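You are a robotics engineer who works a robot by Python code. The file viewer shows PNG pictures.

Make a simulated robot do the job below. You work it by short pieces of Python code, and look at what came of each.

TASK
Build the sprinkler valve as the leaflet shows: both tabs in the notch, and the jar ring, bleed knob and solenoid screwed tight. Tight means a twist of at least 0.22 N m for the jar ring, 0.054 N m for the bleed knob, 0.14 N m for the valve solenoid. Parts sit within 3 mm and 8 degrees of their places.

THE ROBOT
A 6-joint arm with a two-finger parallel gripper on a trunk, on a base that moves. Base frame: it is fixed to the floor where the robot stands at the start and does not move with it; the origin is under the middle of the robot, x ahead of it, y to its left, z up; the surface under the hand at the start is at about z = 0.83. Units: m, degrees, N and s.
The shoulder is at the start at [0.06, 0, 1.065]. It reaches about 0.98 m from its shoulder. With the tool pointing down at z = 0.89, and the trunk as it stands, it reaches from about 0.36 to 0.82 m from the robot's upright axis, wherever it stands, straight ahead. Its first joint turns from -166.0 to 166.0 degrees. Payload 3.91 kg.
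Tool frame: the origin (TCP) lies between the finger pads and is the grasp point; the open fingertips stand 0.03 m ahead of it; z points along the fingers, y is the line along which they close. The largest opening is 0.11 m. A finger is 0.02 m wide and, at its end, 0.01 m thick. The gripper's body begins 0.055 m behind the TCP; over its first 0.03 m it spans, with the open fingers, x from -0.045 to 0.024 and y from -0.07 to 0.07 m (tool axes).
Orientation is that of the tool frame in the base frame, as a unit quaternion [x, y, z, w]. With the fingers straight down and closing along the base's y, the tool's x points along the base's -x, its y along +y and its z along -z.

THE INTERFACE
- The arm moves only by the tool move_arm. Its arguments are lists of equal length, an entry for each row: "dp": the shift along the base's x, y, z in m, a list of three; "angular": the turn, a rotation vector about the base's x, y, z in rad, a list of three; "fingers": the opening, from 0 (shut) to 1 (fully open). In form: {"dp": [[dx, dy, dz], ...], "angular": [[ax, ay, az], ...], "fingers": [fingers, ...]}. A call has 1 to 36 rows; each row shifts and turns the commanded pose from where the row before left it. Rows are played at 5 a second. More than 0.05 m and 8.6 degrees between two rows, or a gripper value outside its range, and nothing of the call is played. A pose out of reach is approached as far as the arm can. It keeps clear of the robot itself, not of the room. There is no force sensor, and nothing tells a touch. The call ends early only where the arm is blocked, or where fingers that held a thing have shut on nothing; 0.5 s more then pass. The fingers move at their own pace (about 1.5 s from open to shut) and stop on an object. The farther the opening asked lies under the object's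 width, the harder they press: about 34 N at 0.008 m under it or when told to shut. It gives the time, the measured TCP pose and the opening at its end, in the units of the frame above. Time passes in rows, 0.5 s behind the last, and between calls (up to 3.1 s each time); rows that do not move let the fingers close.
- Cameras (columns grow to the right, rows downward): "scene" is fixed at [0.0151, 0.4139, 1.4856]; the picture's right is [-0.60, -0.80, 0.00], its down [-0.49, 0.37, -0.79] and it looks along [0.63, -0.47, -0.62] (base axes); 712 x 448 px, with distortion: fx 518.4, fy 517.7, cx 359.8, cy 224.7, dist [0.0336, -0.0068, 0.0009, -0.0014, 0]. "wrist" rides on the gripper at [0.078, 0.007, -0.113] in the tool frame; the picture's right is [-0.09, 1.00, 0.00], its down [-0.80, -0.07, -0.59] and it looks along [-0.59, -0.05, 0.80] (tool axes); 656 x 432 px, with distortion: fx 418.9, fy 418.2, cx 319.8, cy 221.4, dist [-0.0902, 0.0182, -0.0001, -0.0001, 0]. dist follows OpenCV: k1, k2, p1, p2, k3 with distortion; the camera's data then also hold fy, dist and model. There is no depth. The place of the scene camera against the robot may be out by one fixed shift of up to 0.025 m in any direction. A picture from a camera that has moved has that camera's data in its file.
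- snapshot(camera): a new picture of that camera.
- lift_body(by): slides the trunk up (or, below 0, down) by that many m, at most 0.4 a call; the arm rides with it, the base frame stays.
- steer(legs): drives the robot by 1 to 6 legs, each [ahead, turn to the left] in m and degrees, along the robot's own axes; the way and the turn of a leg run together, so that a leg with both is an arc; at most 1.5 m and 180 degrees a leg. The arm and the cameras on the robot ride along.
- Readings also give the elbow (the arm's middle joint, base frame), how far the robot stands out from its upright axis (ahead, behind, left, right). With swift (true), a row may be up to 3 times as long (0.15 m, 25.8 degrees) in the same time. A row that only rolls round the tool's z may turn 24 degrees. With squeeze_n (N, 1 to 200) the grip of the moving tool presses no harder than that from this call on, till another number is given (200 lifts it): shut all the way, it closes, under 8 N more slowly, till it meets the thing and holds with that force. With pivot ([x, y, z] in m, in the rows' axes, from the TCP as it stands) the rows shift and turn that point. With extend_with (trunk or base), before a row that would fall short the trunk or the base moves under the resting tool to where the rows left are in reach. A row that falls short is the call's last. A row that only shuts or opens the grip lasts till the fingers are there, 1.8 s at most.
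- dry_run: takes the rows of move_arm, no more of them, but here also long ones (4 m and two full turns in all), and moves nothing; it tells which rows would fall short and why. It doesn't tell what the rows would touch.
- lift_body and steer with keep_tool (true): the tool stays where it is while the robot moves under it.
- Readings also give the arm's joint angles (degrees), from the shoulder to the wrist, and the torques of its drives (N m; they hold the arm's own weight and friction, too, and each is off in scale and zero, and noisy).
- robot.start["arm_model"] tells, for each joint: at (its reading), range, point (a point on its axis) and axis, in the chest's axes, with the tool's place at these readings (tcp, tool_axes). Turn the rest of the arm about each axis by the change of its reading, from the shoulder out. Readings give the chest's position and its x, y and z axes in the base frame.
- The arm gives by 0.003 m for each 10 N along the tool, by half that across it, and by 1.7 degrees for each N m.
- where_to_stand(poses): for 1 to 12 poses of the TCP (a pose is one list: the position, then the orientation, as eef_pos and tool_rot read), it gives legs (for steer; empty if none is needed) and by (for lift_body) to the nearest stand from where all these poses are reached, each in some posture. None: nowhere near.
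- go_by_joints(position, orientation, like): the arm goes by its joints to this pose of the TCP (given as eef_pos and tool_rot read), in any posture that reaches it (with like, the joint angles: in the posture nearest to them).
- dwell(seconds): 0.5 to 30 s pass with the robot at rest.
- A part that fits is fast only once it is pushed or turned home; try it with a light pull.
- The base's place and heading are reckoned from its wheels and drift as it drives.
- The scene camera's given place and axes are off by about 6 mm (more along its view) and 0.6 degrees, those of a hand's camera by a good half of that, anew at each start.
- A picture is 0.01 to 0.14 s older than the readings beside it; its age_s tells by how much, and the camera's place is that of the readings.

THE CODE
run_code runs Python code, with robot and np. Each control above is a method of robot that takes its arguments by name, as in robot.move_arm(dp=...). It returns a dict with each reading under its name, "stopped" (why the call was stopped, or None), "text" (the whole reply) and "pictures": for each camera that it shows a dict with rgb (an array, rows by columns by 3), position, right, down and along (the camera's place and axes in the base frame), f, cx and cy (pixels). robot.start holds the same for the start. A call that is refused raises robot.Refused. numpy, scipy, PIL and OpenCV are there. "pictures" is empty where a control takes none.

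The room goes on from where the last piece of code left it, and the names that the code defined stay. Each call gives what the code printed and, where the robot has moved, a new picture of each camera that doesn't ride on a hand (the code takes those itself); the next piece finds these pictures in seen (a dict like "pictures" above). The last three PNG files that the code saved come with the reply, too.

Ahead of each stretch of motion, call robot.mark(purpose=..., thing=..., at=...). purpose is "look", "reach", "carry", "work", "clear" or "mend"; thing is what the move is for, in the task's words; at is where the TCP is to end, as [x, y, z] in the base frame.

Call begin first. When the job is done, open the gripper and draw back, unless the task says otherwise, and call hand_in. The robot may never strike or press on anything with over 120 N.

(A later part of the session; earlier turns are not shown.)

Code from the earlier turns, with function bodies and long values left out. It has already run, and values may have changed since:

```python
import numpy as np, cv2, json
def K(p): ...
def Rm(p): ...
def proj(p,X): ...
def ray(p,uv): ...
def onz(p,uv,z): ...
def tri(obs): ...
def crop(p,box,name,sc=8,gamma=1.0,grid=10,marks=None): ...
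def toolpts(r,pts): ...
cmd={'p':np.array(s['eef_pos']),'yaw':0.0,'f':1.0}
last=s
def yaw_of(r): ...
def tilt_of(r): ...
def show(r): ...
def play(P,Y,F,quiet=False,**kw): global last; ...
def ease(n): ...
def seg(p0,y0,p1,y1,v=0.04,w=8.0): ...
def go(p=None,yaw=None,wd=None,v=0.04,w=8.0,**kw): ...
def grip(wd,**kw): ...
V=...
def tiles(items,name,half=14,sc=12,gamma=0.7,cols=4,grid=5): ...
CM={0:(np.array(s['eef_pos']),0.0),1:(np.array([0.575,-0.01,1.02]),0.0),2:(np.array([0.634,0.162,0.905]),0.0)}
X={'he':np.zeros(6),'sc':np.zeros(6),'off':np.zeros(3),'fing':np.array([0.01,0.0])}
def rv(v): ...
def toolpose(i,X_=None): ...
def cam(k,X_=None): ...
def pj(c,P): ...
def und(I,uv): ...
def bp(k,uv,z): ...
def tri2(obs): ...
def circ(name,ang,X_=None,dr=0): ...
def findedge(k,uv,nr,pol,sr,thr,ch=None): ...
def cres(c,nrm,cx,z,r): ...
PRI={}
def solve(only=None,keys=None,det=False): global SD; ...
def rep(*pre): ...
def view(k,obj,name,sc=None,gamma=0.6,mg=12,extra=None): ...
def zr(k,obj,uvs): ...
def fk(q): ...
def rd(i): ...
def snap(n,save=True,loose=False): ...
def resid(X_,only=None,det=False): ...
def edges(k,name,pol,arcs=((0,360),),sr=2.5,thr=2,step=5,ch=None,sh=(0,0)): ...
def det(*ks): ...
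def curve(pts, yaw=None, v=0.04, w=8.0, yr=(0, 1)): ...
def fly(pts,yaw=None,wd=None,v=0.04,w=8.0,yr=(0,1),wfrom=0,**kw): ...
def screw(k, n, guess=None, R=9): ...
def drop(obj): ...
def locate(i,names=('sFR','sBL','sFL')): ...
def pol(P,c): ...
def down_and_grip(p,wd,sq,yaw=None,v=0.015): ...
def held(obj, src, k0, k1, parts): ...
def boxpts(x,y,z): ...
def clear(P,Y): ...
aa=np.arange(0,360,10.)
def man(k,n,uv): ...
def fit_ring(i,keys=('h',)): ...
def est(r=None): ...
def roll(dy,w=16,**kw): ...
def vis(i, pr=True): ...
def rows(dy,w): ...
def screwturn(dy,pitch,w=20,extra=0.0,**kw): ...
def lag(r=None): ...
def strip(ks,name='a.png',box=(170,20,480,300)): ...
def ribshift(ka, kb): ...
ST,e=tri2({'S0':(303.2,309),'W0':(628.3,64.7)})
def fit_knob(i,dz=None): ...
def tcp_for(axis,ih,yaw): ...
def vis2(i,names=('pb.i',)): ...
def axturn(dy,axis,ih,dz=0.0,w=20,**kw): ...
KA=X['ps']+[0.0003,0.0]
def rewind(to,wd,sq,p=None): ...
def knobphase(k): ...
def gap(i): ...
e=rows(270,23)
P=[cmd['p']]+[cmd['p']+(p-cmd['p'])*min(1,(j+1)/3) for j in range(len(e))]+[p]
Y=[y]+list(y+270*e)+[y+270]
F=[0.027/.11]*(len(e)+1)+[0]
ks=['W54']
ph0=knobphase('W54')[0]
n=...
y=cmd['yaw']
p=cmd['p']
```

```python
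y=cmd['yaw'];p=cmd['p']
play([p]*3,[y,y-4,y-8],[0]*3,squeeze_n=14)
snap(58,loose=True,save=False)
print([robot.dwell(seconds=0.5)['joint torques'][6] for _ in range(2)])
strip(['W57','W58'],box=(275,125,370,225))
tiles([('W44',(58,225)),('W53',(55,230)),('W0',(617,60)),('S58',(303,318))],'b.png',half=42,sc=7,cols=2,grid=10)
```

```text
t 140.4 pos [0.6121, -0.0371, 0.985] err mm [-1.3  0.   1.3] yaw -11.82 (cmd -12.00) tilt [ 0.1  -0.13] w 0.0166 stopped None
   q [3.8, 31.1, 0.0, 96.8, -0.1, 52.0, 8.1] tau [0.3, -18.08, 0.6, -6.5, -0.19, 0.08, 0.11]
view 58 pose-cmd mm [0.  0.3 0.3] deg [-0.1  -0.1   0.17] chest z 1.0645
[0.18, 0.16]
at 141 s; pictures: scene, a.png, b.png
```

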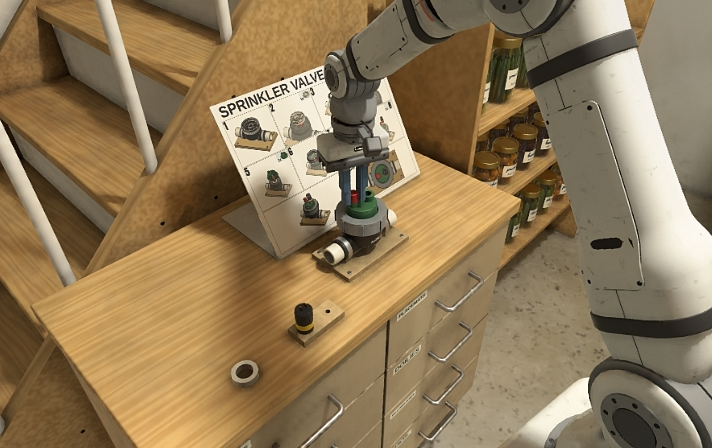

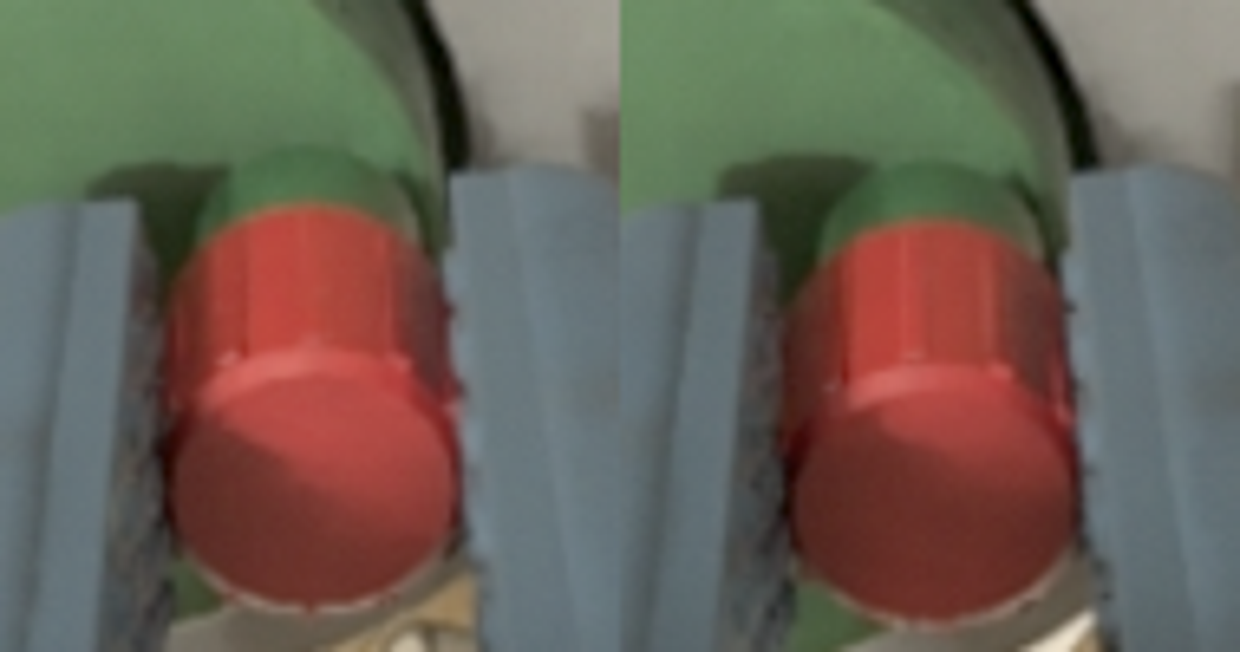

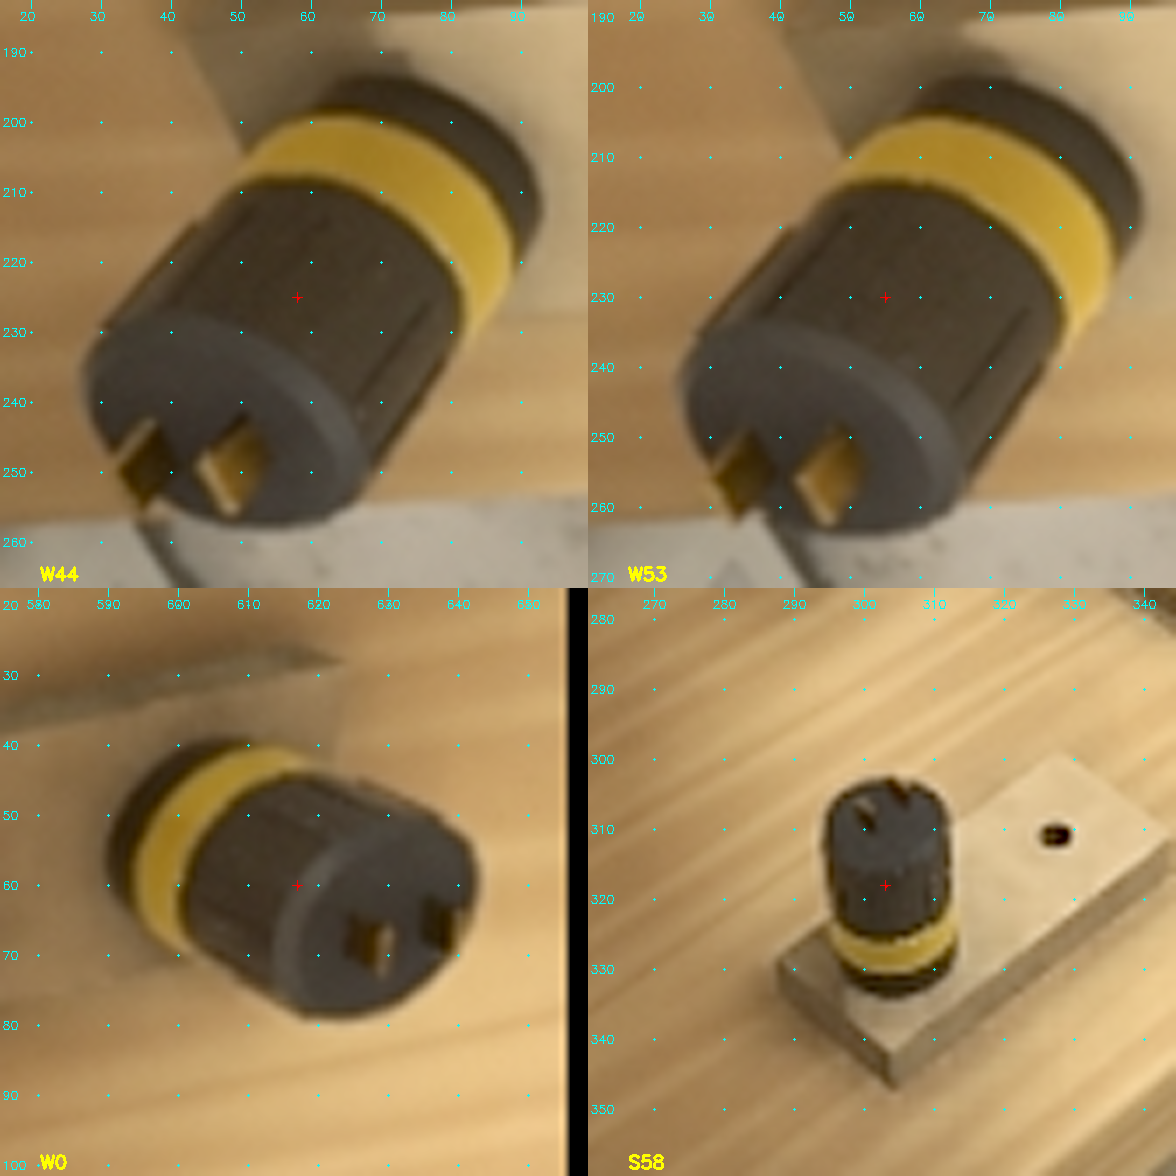

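```python
X['v']=ST[:2].copy();X['v.t']=np.array([ST[2]-.001,.014]);X['v.b']=np.array([.8413,.014]);X['v.y']=np.array([.849,.0143]);X['v.z']=np.array([.859,.0143])
for n in'tbyz': PRI['v.'+n]=(X['v.'+n].copy(),np.array([.003,.001]))
for it in range(3):
    sr=3 if it==0 else 1.8
    for k in('W44','W48','W53'):
        edges(k,'v.t',1,arcs=((50,100),(160,215)),sr=sr,step=8);edges(k,'v.b',1,arcs=((-120,20),),sr=sr,step=8)
        edges(k,'v.y',-1,arcs=((-110,10),),sr=sr,step=8);edges(k,'v.z',1,arcs=((-110,10),),sr=sr,step=8)
    edges('W0','v.t',1,arcs=((-10,140),),sr=2,step=8);edges('W0','v.b',1,arcs=((170,320),),sr=2,step=8);edges('W0','v.z',1,arcs=((190,300),),sr=2,step=8);edges('W0','v.y',-1,arcs=((190,300),),sr=2,step=8)
    edges('S58','v.t',1,arcs=((-110,-60),(0,50)),sr=1.5,step=10);edges('S58','v.b',1,arcs=((70,225),),sr=1.5,step=12);edges('S58','v.z',1,arcs=((90,210),),sr=1.5,step=12);edges('S58','v.y',-1,arcs=((90,210),),sr=1.5,step=12)
    solve(only=['v'])
rep('v');view('W53','v','a.png')
```

```text
v [503.06 141.37] +- [0.05 0.05]
v.t [885.07  13.46] +- [0.15 0.09]
v.b [841.91  13.68] +- [0.18 0.11]
v.y [850.7   13.89] +- [0.23 0.17]
v.z [861.15  13.72] +- [0.21 0.16]
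at 141 s; pictures: a.png
```

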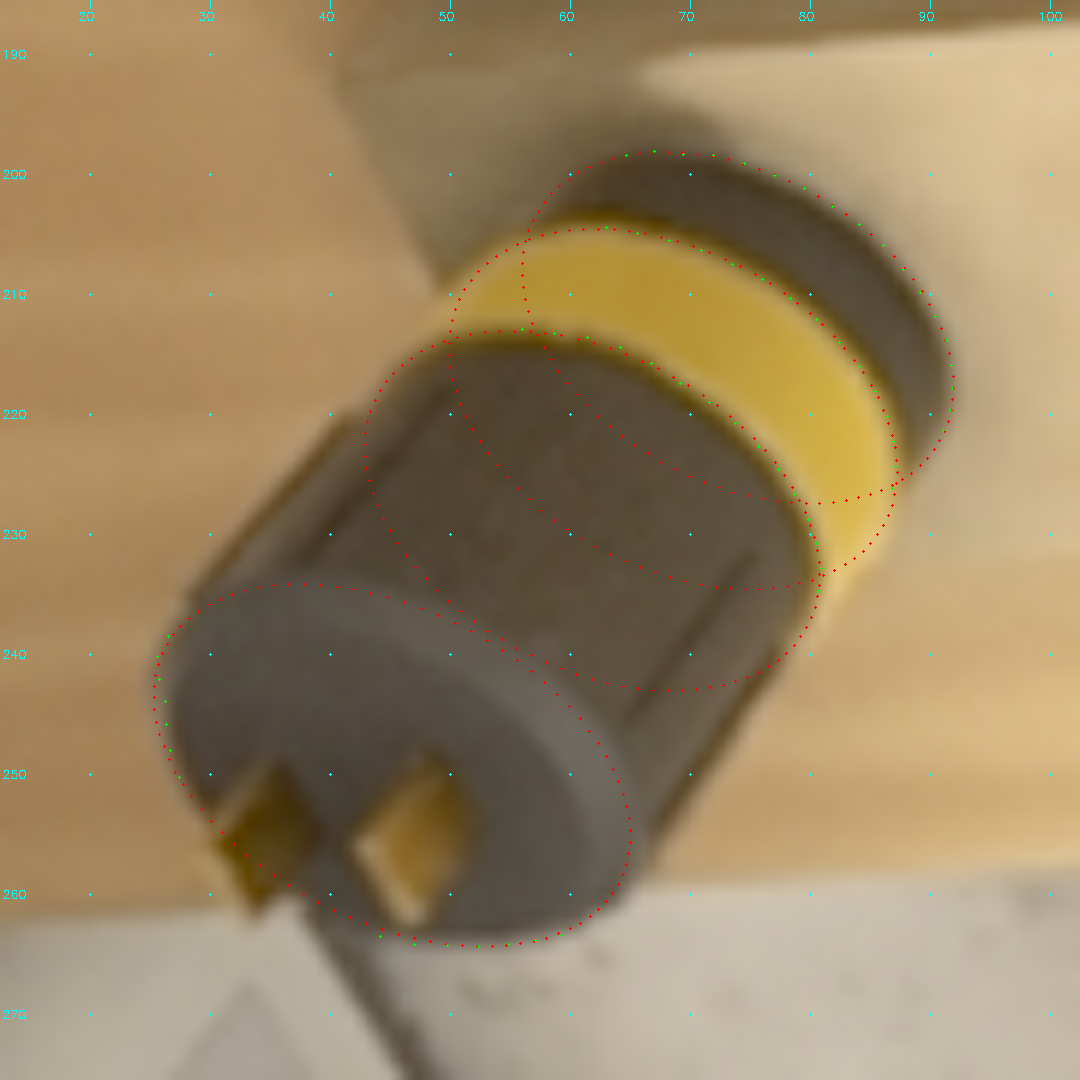

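```python
robot.mark(purpose="clear",thing="bleed knob",at=[KA[0],KA[1],1.01])
grip(0.045,squeeze_n=22)
vx,vy=X['v'];c=cmd['p']
pts=[[c[0],c[1],1.005],[c[0],c[1],1.03],[vx,vy,1.02],[vx,vy,0.96],[vx,vy,0.8955]]
P,Y=curve(pts,75,0.035,8.5,yr=(0.05,0.95));print(len(P),P[:5])
robot.mark(purpose="reach",thing="valve solenoid",at=[vx,vy,0.8955])
play(P,Y,[0.045/.11]*len(P))
snap(59)
def fit_sol(i,dz):
    # dz: TCP height above the solenoid's underside
    k='W%d'%i;p,R=toolpose(i);y=CM[i][1];drop('hv');X['hv']=(p+R@[0,0,.035])[:2]
    for n in'tbyz': X['hv.'+n]=X['v.'+n]+[p[2]-dz-X['v.b'][0],0]
    for it in range(3):
        sr=4 if it==0 else 2
        edges(k,'hv.y',-1,arcs=((y+125,y+236),),sr=sr,step=6);edges(k,'hv.z',1,arcs=((y+125,y+236),),sr=sr,step=6);edges(k,'hv.t',1,arcs=((y-60,y+61),),sr=sr,step=6);solve(keys=['hv'],only=['hv'])
    ih=R.T@(np.r_[X['hv'],X['hv.z'][0]]-p);print('solenoid in hand',np.round(ih*1e3,2),resid(X,['hv'],True));return ih
VDZ=toolpose(59)[0][2]-X['v.b'][0];ihv=fit_sol(59,VDZ);view('W59','hv','a.png',mg=35)
```

```text
t 142.2 pos [0.6118, -0.0385, 0.9841] err mm [-1.6 -1.4  0.4] yaw -11.93 (cmd -12.00) tilt [ 0.11 -0.01] w 0.0448 stopped None
   q [3.9, 31.1, 0.0, 96.9, 0.0, 51.9, 7.9] tau [-0.59, -18.46, 0.61, -6.82, -0.04, 0.0, 0.09]
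15 [[ 0.6134 -0.0371  0.9886]
 [ 0.6134 -0.0371  1.0034]
 [ 0.6092 -0.0303  1.0231]
 [ 0.5939 -0.0054  1.0262]
 [ 0.5784  0.0196  1.0263]]
t 145.5 pos [0.5031, 0.1394, 0.8952] err mm [ 0.  -2.  -0.3] yaw 74.89 (cmd 75.00) tilt [-0.14  0.18] w 0.0448 stopped None
   q [-17.4, 30.0, 0.0, 117.4, 0.2, 32.6, -57.7] tau [-0.76, -16.97, 0.4, -4.96, 0.06, -0.01, 0.09]
view 59 pose-cmd mm [ 0.2 -1.9 -0.9] deg [ 0.14  0.08 -0.09] chest z 1.0646
solenoid in hand [-2.31  1.08 33.48] {('hv.y', 'W59'): (19, 0.16, 0.15), ('hv.z', 'W59'): (19, 0.06, 0.11), ('hv.t', 'W59'): (19, 0.44, 0.48)}
at 146 s; pictures: scene, w.png, a.png
```

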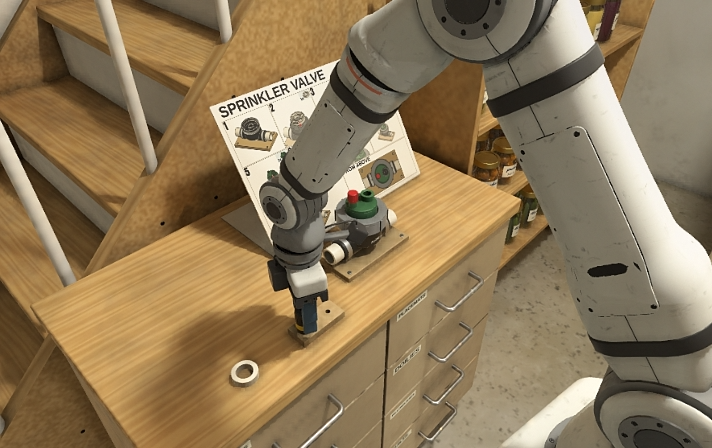

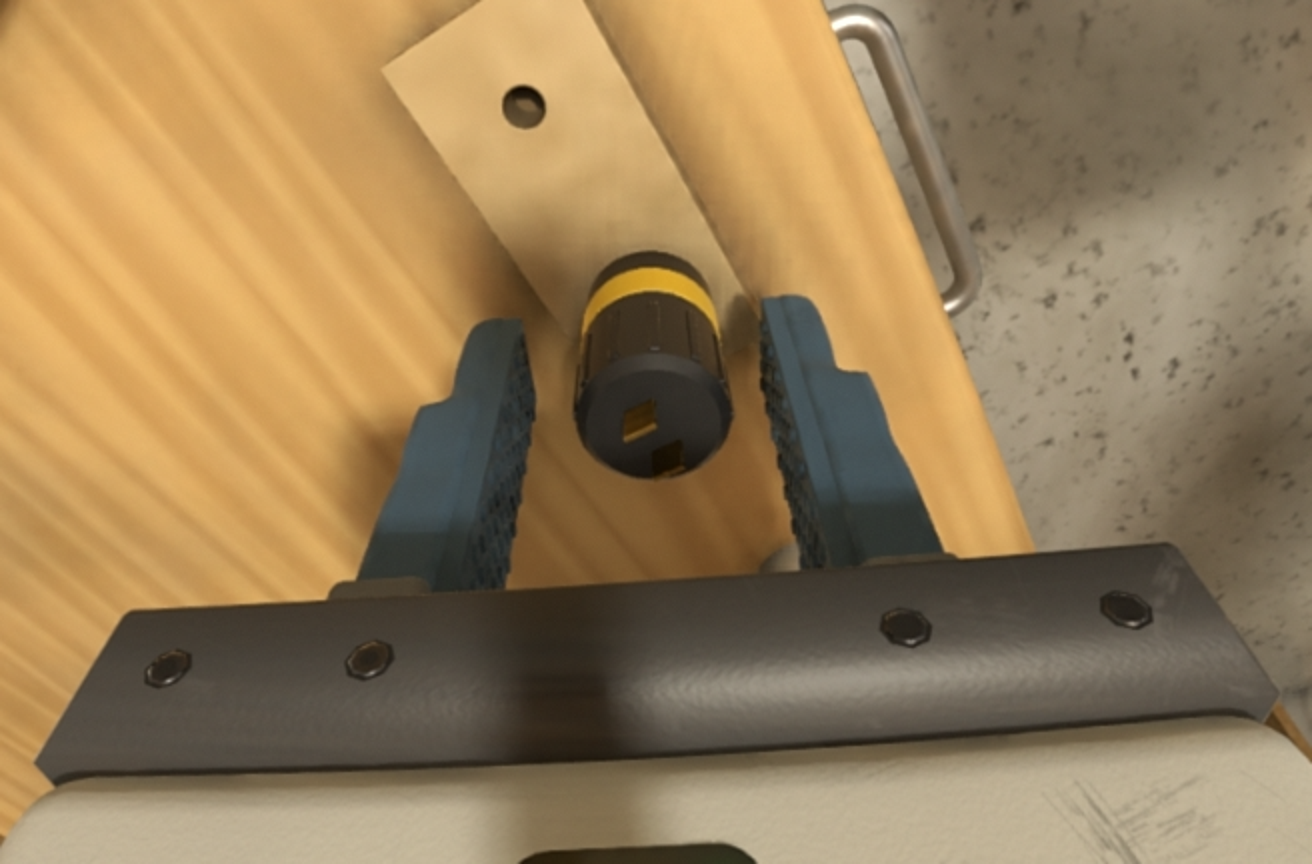

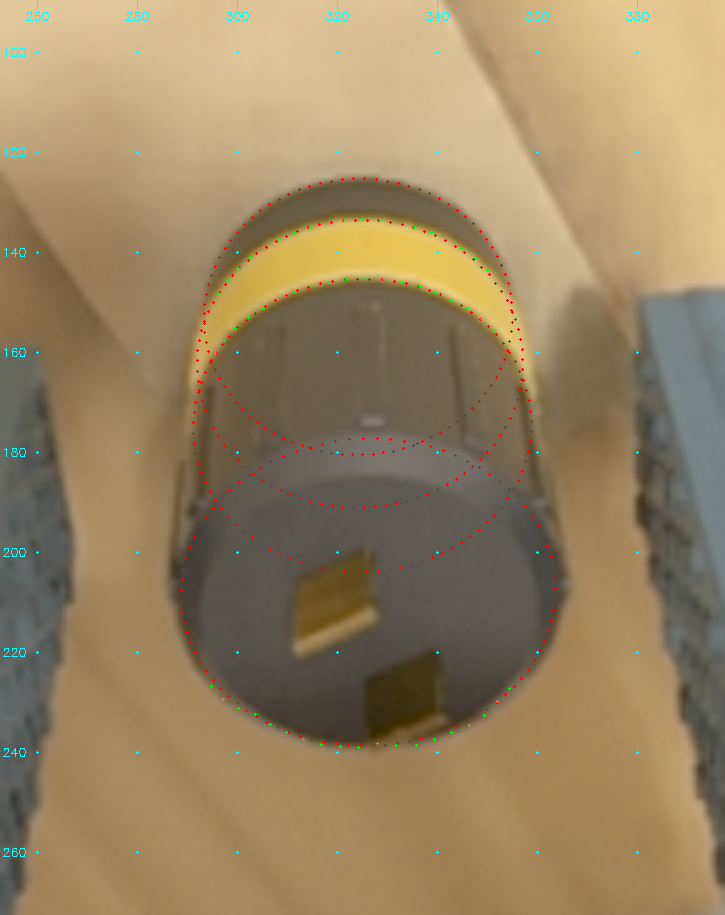

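```python
g=cmd['p']+[-0.0003,0.0013,0.0]
play([g,g],[75,75],[0.036/.11,0],squeeze_n=22)
assert 0.024<last['width']<0.030
snap(60,loose=True,save=False);VDZ=toolpose(60)[0][2]-X['v.b'][0];ihv=fit_sol(60,VDZ);print(VDZ)
assert np.linalg.norm(ihv[:2])<0.003
YS=160;t=tcp_for(X['pb'],ihv,YS);zh=X['pb.o'][0]+VDZ+0.019
pts=[[g[0],g[1],0.95],[g[0],g[1],1.05],[t[0],t[1],1.075],[t[0],t[1],zh]]
P,Y=curve(pts,YS,0.035,8.5,yr=(0.08,0.95));print(len(P),clear(P,Y),P[-6:])
robot.mark(purpose="carry",thing="valve solenoid",at=[t[0],t[1],zh-0.013])
play(P,Y,[0]*len(P))
snap(61);locate(61,('sFR','sBL'));solve(keys=['e61'])
ihv=fit_sol(61,VDZ);off=X['hv']-X['pb'];print('offset',off*1e3,X['e61']*1e3)
view('W61','hv','a.png',mg=50,extra=np.vstack([circ(n,aa) for n in('pb.o','pb.i')]))
crop(V['S61'],(335,150,395,215),'c.png',14,0.6,marks=[pj(cam('S61'),circ('hv.b',aa)),pj(cam('S61'),circ('pb.i',aa))])
```

```text
t 146.7 pos [0.5036, 0.1421, 0.8951] err mm [ 0.8 -0.6 -0.4] yaw 74.89 (cmd 75.00) tilt [-0.14  0.18] w 0.027 stopped None
   q [-17.7, 30.0, 0.0, 117.2, 0.2, 32.8, -57.3] tau [-1.11, -15.41, 0.49, -5.36, -0.1, 0.09, 0.13]
view 60 pose-cmd mm [ 0.5 -0.5 -0.6] deg [ 0.14  0.08 -0.14] chest z 1.0645
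solenoid in hand [ 0.04 -0.08 33.7 ] {('hv.y', 'W60'): (19, 0.11, 0.1), ('hv.z', 'W60'): (19, -0.04, 0.11), ('hv.t', 'W60'): (20, 0.11, 0.57)}
0.052942330420325034
15 0.10142757077259286 [[ 0.5744  0.0111  1.0646]
 [ 0.5901 -0.0179  1.0643]
 [ 0.6056 -0.0463  1.0582]
 [ 0.6164 -0.0661  1.0431]
 [ 0.6192 -0.0714  1.028 ]
 [ 0.6194 -0.0717  1.0225]]
t 150.1 pos [0.6199, -0.0716, 1.0236] err mm [0.5 0.1 1.1] yaw 159.96 (cmd 160.00) tilt [ 0.09 -0.13] w 0.027 stopped None
   q [7.3, 29.5, 0.0, 92.7, -0.2, 57.7, -167.2] tau [-0.66, -19.14, 0.71, -7.25, -0.03, -0.03, 0.11]
view 61 pose-cmd mm [ 0.1 -0.2  0.3] deg [-0.16 -0.09 -0.02] chest z 1.0646
solenoid in hand [ 0.17 -0.16 33.7 ] {('hv.y', 'W61'): (19, -0.03, 0.16), ('hv.z', 'W61'): (19, 0.51, 0.26), ('hv.t', 'W61'): (19, 1.04, 0.64)}
offset [ 0.5615 -0.5885] [ 0.3787 -0.5523  0.0674 -2.0598 -1.1269 -0.6975]
at 150 s; pictures: scene, b.png, a.png, c.png
```

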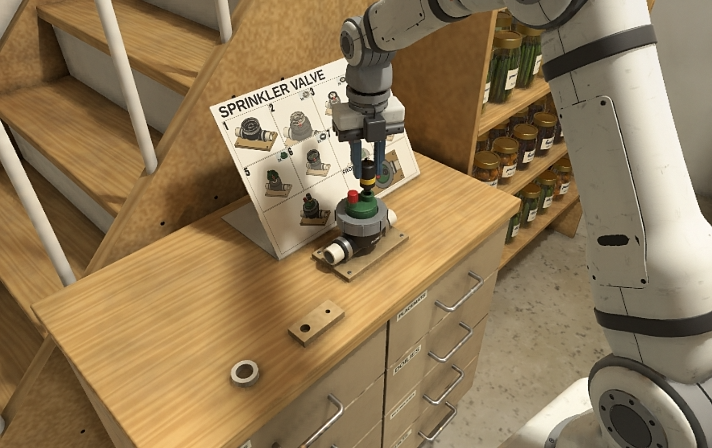

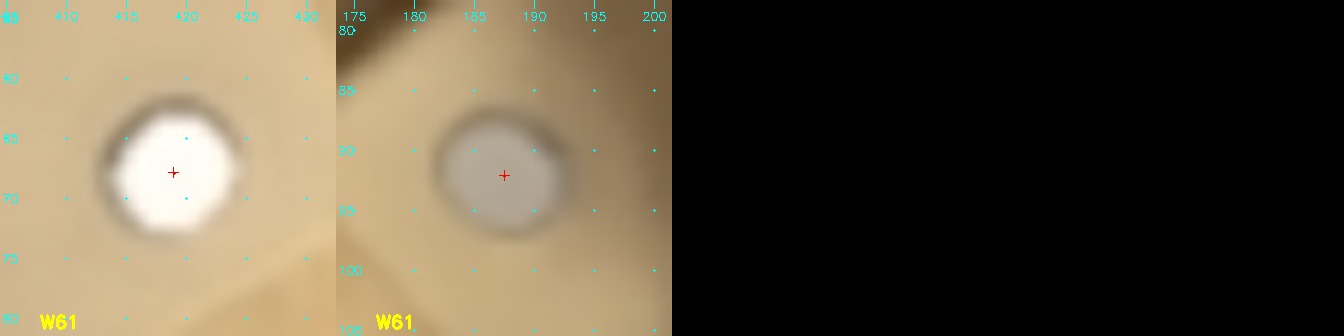

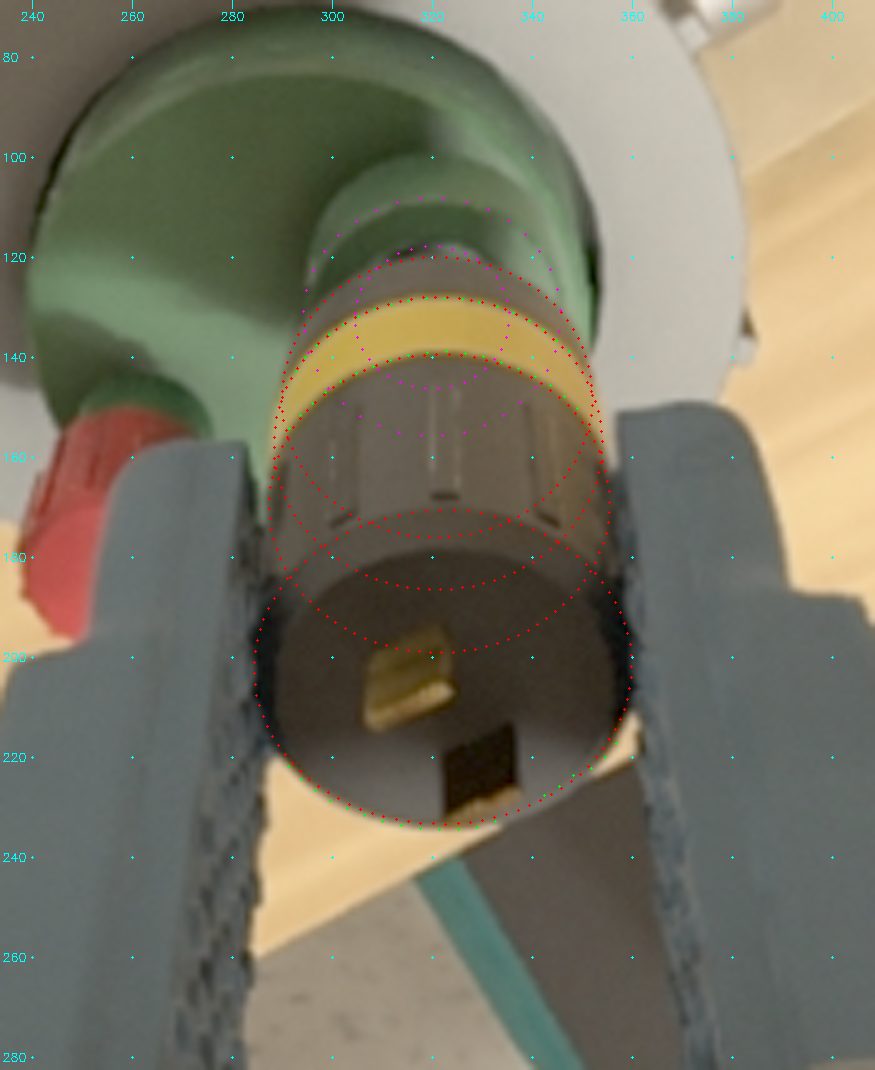

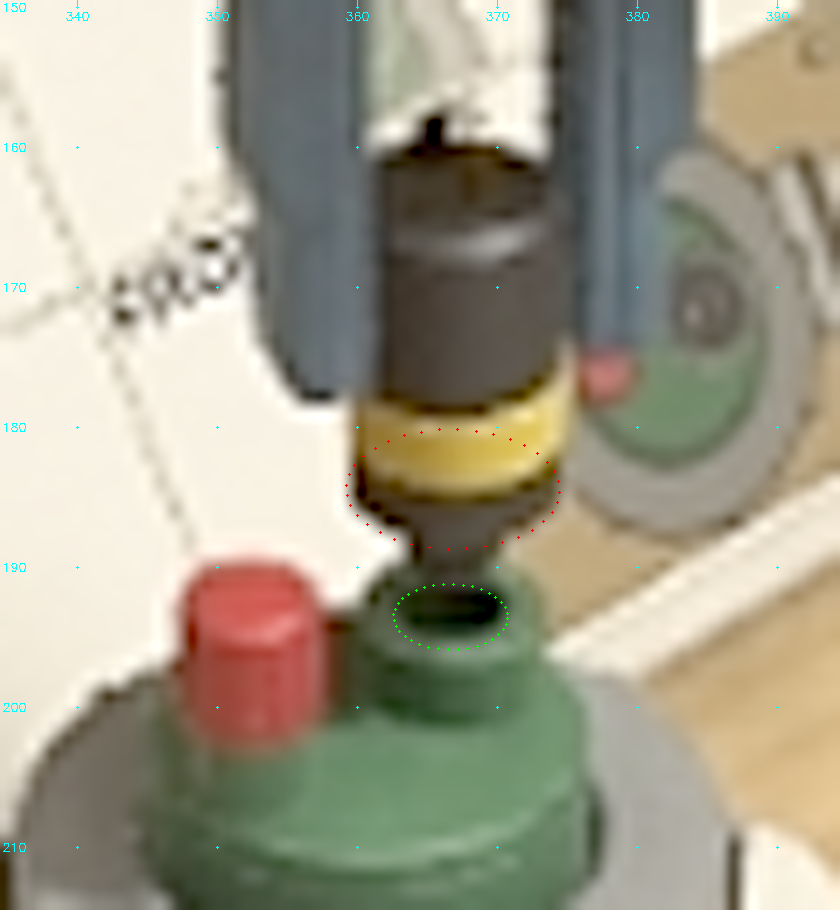

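```python
t=cmd['p'][:2]-0.4*off
play([np.r_[t,z] for z in(1.020,1.016,1.012,1.009,1.0065)],[YS]*5,[0]*5)
snap(62,loose=True,save=False);locate(62,('sFR','sBL'));solve(keys=['e62'])
fit_sol(62,VDZ);print('offset',(X['hv']-X['pb'])*1e3,X['e62']*1e3,X['hv.b'])
crop(V['S62'],(335,150,395,215),'b.png',12,0.6)
```

```text
t 151.3 pos [0.6184, -0.0709, 1.0118] err mm [-0.8  0.6  5.3] yaw 159.85 (cmd 160.00) tilt [0. 0.] w 0.027 stopped None
   q [7.3, 30.4, 0.0, 93.4, -0.1, 56.1, -167.1] tau [-0.96, -15.0, 0.45, -6.2, 0.03, 0.01, 0.06]
view 62 pose-cmd mm [-0.   0.1  3.6] deg [-0.05 -0.05 -0.15] chest z 1.0647
solenoid in hand [ 0.12 -0.07 33.7 ] {('hv.y', 'W62'): (19, 0.1, 0.14), ('hv.z', 'W62'): (19, 0.5, 0.22), ('hv.t', 'W62'): (21, 1.11, 0.12)}
offset [0.2037 0.0675] [ 0.3111 -0.0956  3.5587 -1.2503 -1.3414 -2.8889] [0.9571 0.0137]
at 151 s; pictures: scene, b.png
```

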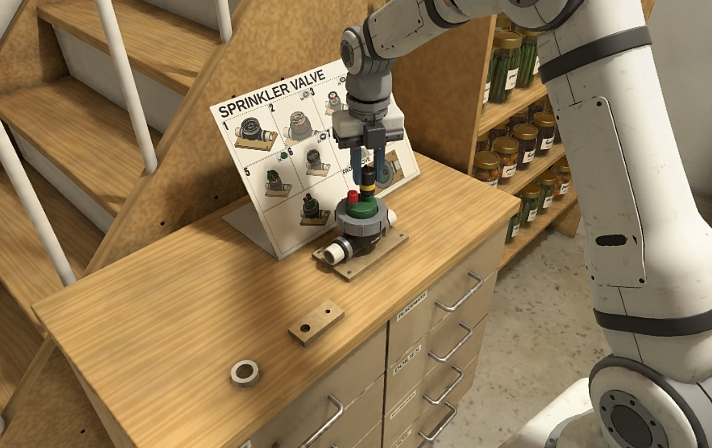

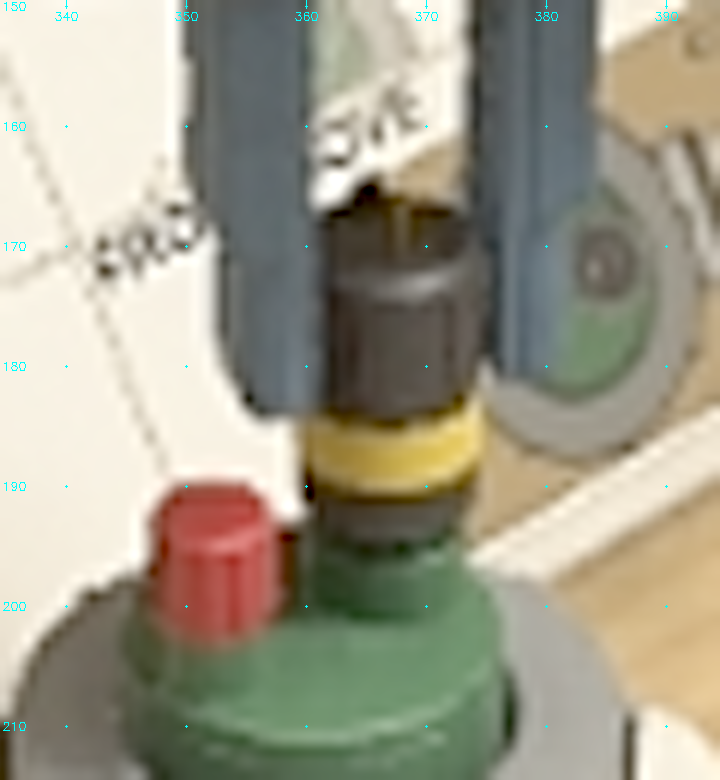

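```python
robot.mark(purpose="work",thing="valve solenoid",at=[t[0],t[1],1.004])
screwturn(-335,0.0)
snap(63,loose=True);locate(63,('sBL','sBR'));solve(keys=['e63'])
fit_sol(63,VDZ);print('offset',(X['hv']-X['pb'])*1e3,X['e63']*1e3,X['hv.b'])
```

```text
t 155.4 pos [0.6196, -0.0707, 1.0096] err mm [0.4 0.8 3.1] yaw -175.07 (cmd -175.00) tilt [-0.23 -0.01] w 0.027 stopped None
   q [7.3, 30.6, 0.0, 93.4, -0.1, 56.1, 167.8] tau [-1.19, -17.12, 0.41, -6.4, -0.02, -0.17, 0.09]
view 63 pose-cmd mm [0.5 0.1 1.8] deg [-0.04  0.17 -0.06] chest z 1.0645
solenoid in hand [ 0.17 -0.09 33.7 ] {('hv.y', 'W63'): (19, -0.01, 0.14), ('hv.z', 'W63'): (19, 0.41, 0.18), ('hv.t', 'W63'): (15, 1.04, 0.98)}
offset [0.5114 0.1662] [ 0.7247 -0.0853  1.6343 -1.0295  2.5433 -1.2815] [0.9552 0.0137]
at 155 s; pictures: scene, w.png, b.png
```

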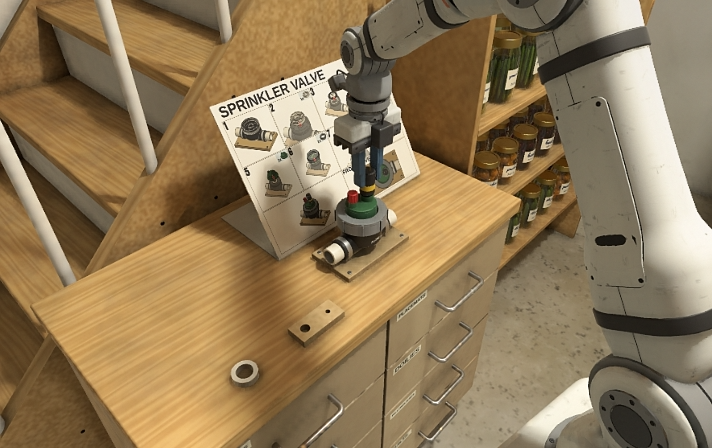

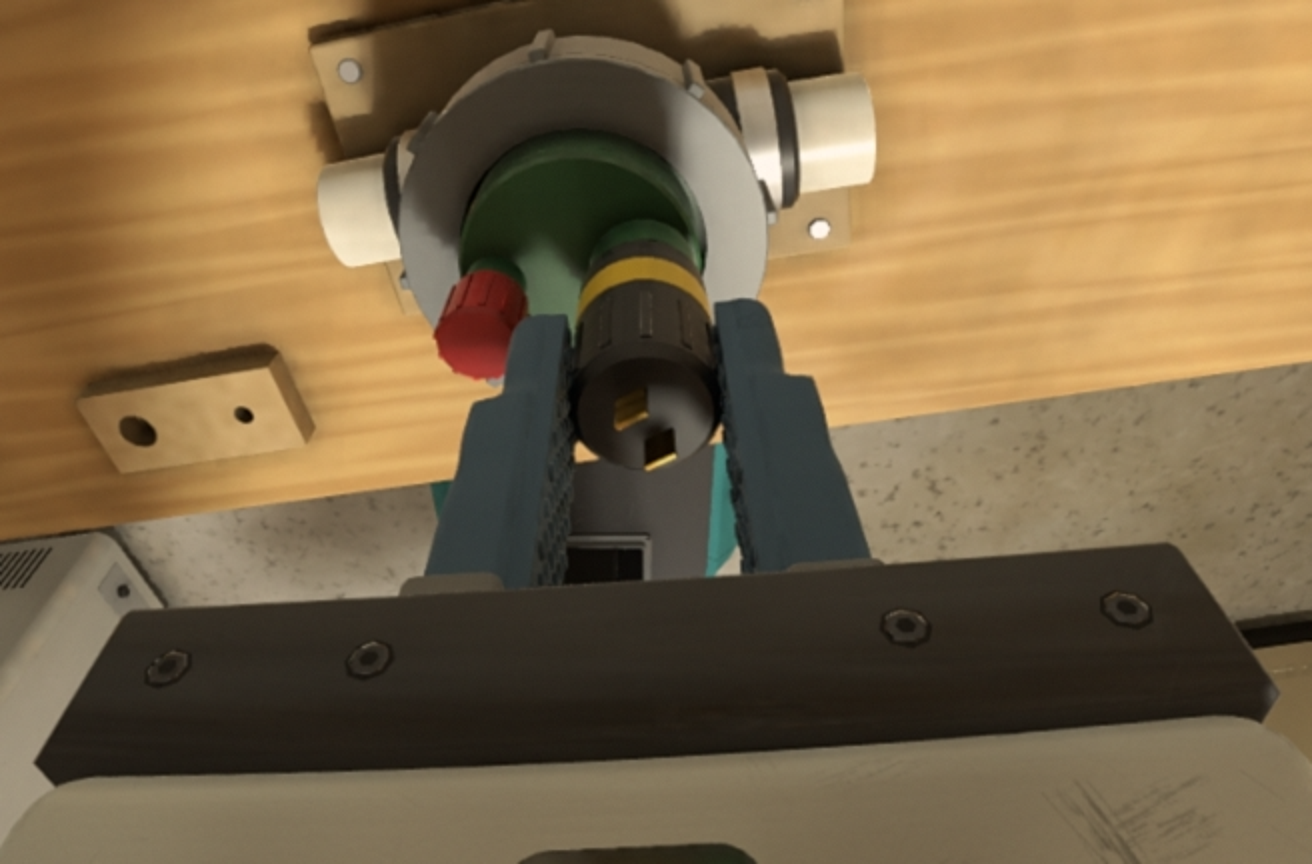

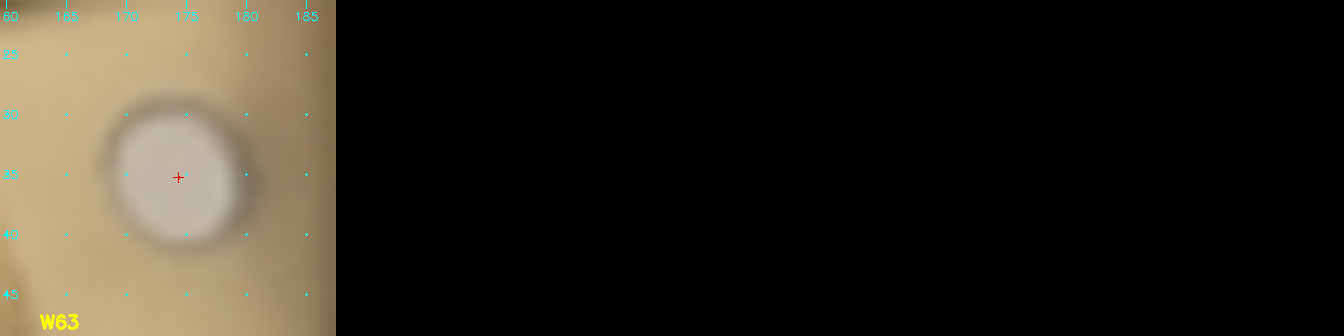

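```python
VA=X['pb']+[0.0001,0.0001];n=63;ks=[]
for j in range(2):
    rewind(160,0.038,16,np.r_[VA,cmd['p'][2]+(0.0016 if j==0 else 0)])
    n+=1;snap(n,loose=True,save=False);ks.append('W%d'%n)
    screwturn(-335,0.002)
    n+=1;snap(n,loose=True,save=False);ks.append('W%d'%n)
    if last['joint torques'][6]>0.16 or last['stopped']: break
locate(n,('sBL','sFR'));solve(keys=['e%d'%n]);fit_sol(n,VDZ);print('offset',(X['hv']-X['pb'])*1e3,X['e%d'%n]*1e3,X['hv.b'])
strip(ks,box=(255,100,390,245))
```

```text
t 160.9 pos [0.6204, -0.0733, 1.0087] err mm [ 0.8 -1.7  0.6] yaw 159.85 (cmd 160.00) tilt [-0.11  0.02] w 0.027 stopped None
   q [7.3, 30.8, 0.0, 93.1, 0.0, 56.3, -167.3] tau [-0.56, -17.79, 0.44, -7.36, 0.09, 0.0, 0.01]
view 64 pose-cmd mm [ 1.  -0.7 -0.4] deg [ 0.02  0.15 -0.08] chest z 1.0646
t 165.4 pos [0.6189, -0.0714, 1.0085] err mm [-0.7  0.2  2.3] yaw -175.19 (cmd -175.00) tilt [-0.12  0.11] w 0.027 stopped None
   q [7.3, 30.7, 0.0, 93.4, 0.0, 56.0, 167.8] tau [-1.57, -18.96, 0.52, -7.5, 0.14, 0.1, 0.12]
view 65 pose-cmd mm [0.1 0.3 1.1] deg [ 0.06  0.11 -0.15] chest z 1.0645
t 171.7 pos [0.6192, -0.0723, 1.0088] err mm [-0.4 -0.7  2.6] yaw 159.72 (cmd 160.00) tilt [-0.02 -0.11] w 0.0269 stopped None
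   q [7.2, 30.6, 0.0, 93.5, -0.3, 56.0, -166.9] tau [-0.79, -16.07, 0.65, -6.91, 0.14, -0.07, 0.0]
view 66 pose-cmd mm [-0.3 -0.1  1.3] deg [-0.17  0.07 -0.21] chest z 1.0646
t 175.7 pos [0.6193, -0.073, 1.0073] err mm [-0.3 -1.4  2.9] yaw -175.41 (cmd -175.00) tilt [-0.    0.11] w 0.0269 stopped None
   q [7.3, 30.8, 0.0, 93.4, 0.0, 55.8, 168.1] tau [-0.66, -16.8, 0.65, -6.55, 0.02, -0.04, 0.02]
view 67 pose-cmd mm [ 0.6 -0.6  1.6] deg [ 0.06 -0.   -0.41] chest z 1.0646
solenoid in hand [-0.36 -0.08 33.7 ] {('hv.y', 'W67'): (19, 0.01, 0.08), ('hv.z', 'W67'): (19, 0.43, 0.26), ('hv.t', 'W67'): (14, 0.89, 0.55)}
offset [ 0.4355 -0.4176] [ 0.6908 -0.6008  1.6363  0.9986 -0.1959 -7.206 ] [0.9531 0.0137]
at 176 s; pictures: scene, b.png, a.png
```

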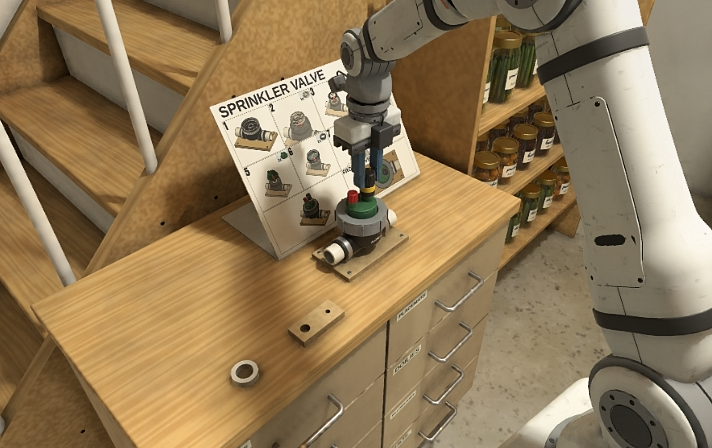

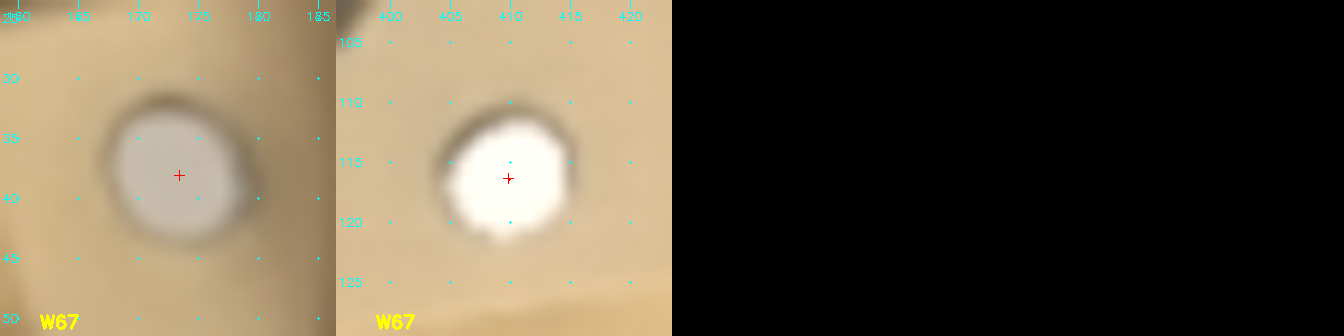

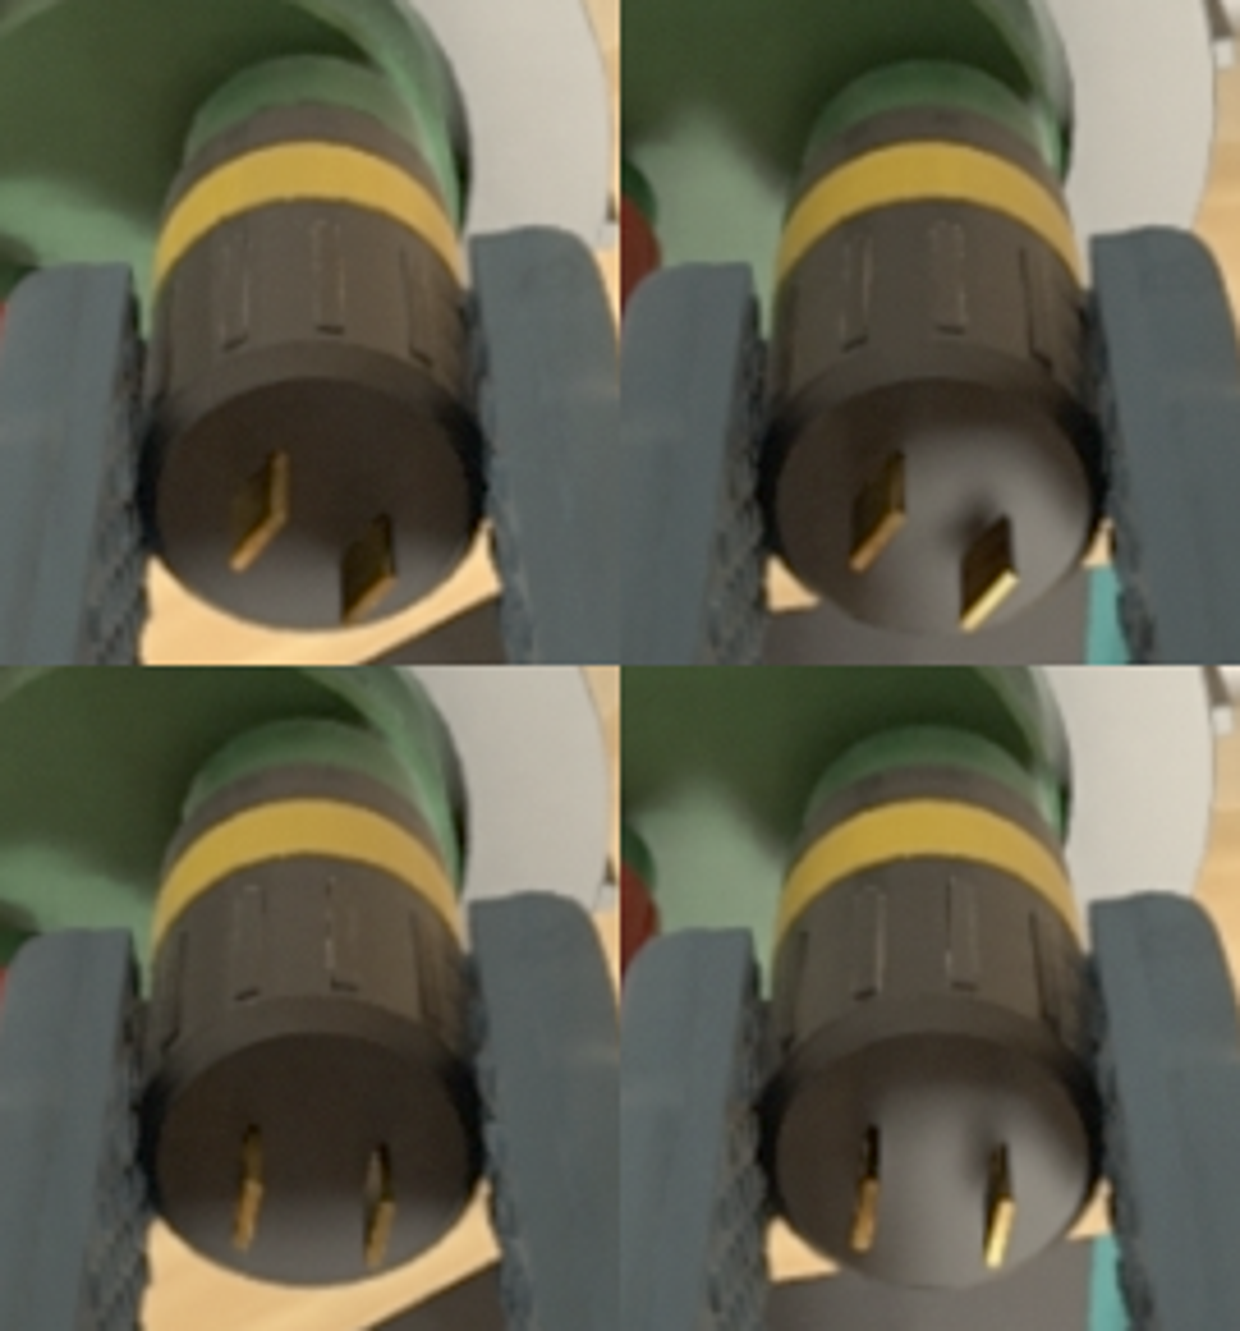

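```python
rewind(160,0.038,16)
n+=1;snap(n,loose=True,save=False);ks=['W%d'%n]
for d in(-85,-125,-125):
    screwturn(d,0.0015)
    n+=1;snap(n,loose=True,save=False);ks.append('W%d'%n)
    if last['joint torques'][6]>0.14 or last['stopped']: break
strip(ks,box=(255,100,390,245))
```

```text
t 182.0 pos [0.6197, -0.0718, 1.007] err mm [ 0.1 -0.2  2.6] yaw 159.85 (cmd 160.00) tilt [-0.07  0.25] w 0.0269 stopped None
   q [7.4, 30.8, 0.0, 93.6, 0.1, 55.7, -167.2] tau [-1.16, -19.38, 0.31, -7.41, 0.09, 0.04, 0.05]
view 68 pose-cmd mm [-0.  -0.5  0.9] deg [ 0.17  0.08 -0.21] chest z 1.0645
t 183.7 pos [0.6198, -0.0722, 1.0069] err mm [ 0.2 -0.6  2.9] yaw 75.05 (cmd 75.00) tilt [-0.07  0.09] w 0.027 stopped None
   q [7.4, 30.9, 0.0, 93.6, 0.0, 55.6, -82.3] tau [-1.6, -19.14, 0.29, -8.7, 0.31, -0.41, 0.3]
view 69 pose-cmd mm [ 0.3 -0.8  0.7] deg [ 0.05  0.08 -0.03] chest z 1.0645
at 184 s; pictures: scene, a.png
```

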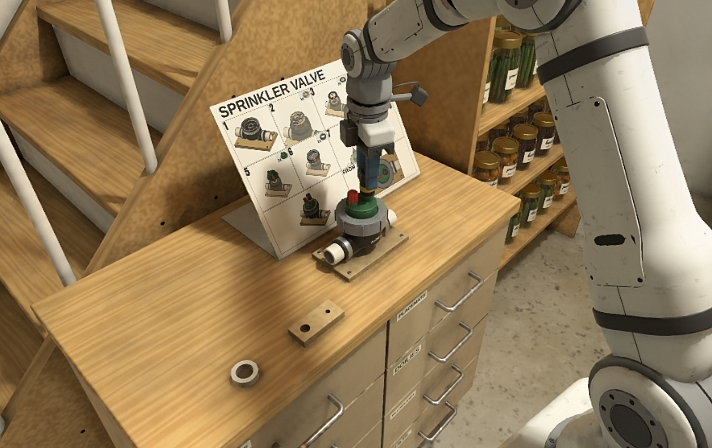

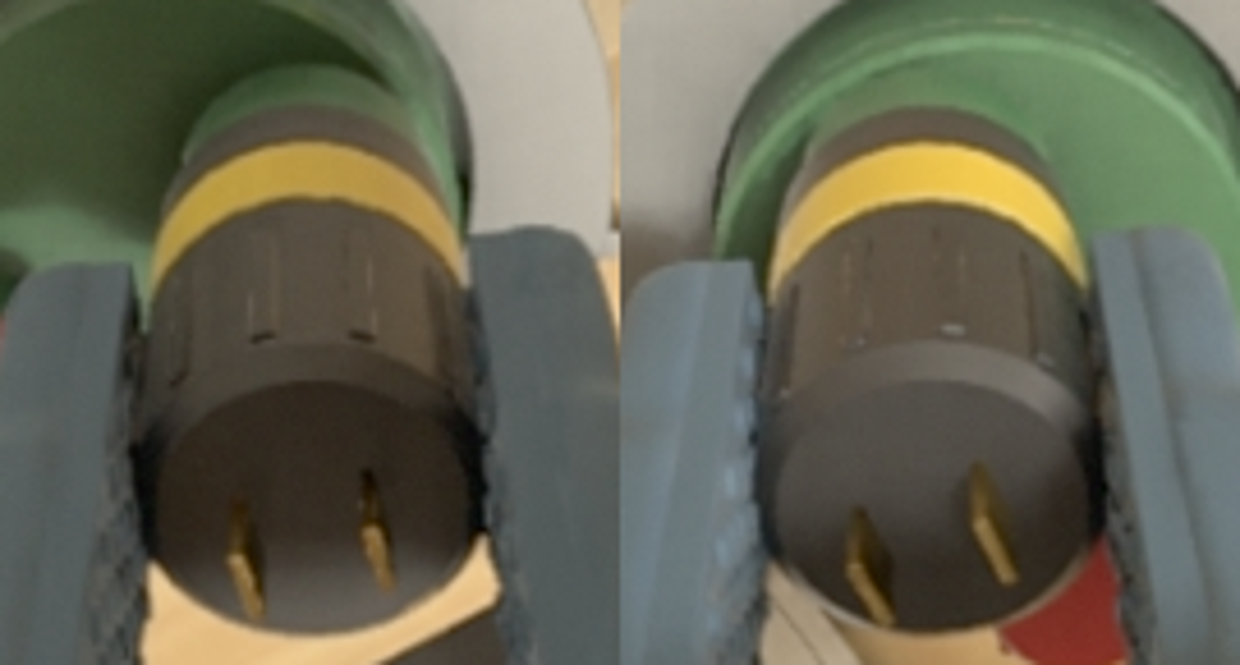

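```python
end=[0.575,-0.15,1.10]
robot.mark(purpose="clear",thing="valve solenoid",at=end)
grip(0.05,squeeze_n=200)
c=cmd['p'];fly([[c[0],c[1],1.05],[c[0],c[1],1.08],end],wd=0.11,v=0.03)
snap(70)
crop(V['S70'],(305,150,420,290),'a.png',8,0.6)
crop(V['W70'],(235,90,400,270),'b.png',6,0.6,grid=20)
```

```text
t 184.4 pos [0.6195, -0.0723, 1.0064] err mm [-0.1 -0.7  2.4] yaw 74.73 (cmd 75.00) tilt [-0.09 -0.07] w 0.0501 stopped None
   q [7.3, 30.9, 0.0, 93.4, -0.1, 55.8, -82.0] tau [-0.56, -18.66, 0.37, -7.12, -0.07, 0.06, 0.08]
t 186.8 pos [0.5749, -0.1492, 1.1025] err mm [-0.1  0.8  2.5] yaw 74.73 (cmd 75.00) tilt [-0.09 -0.07] w 0.1096 stopped None
   q [16.2, 21.6, 0.0, 92.2, -0.1, 66.3, -90.8] tau [-0.57, -15.78, 0.5, -7.94, -0.08, 0.02, 0.05]
view 70 pose-cmd mm [-0.   0.6  1.6] deg [-0.06  0.1  -0.32] chest z 1.0646
at 187 s; pictures: scene, w.png, a.png, b.png
```

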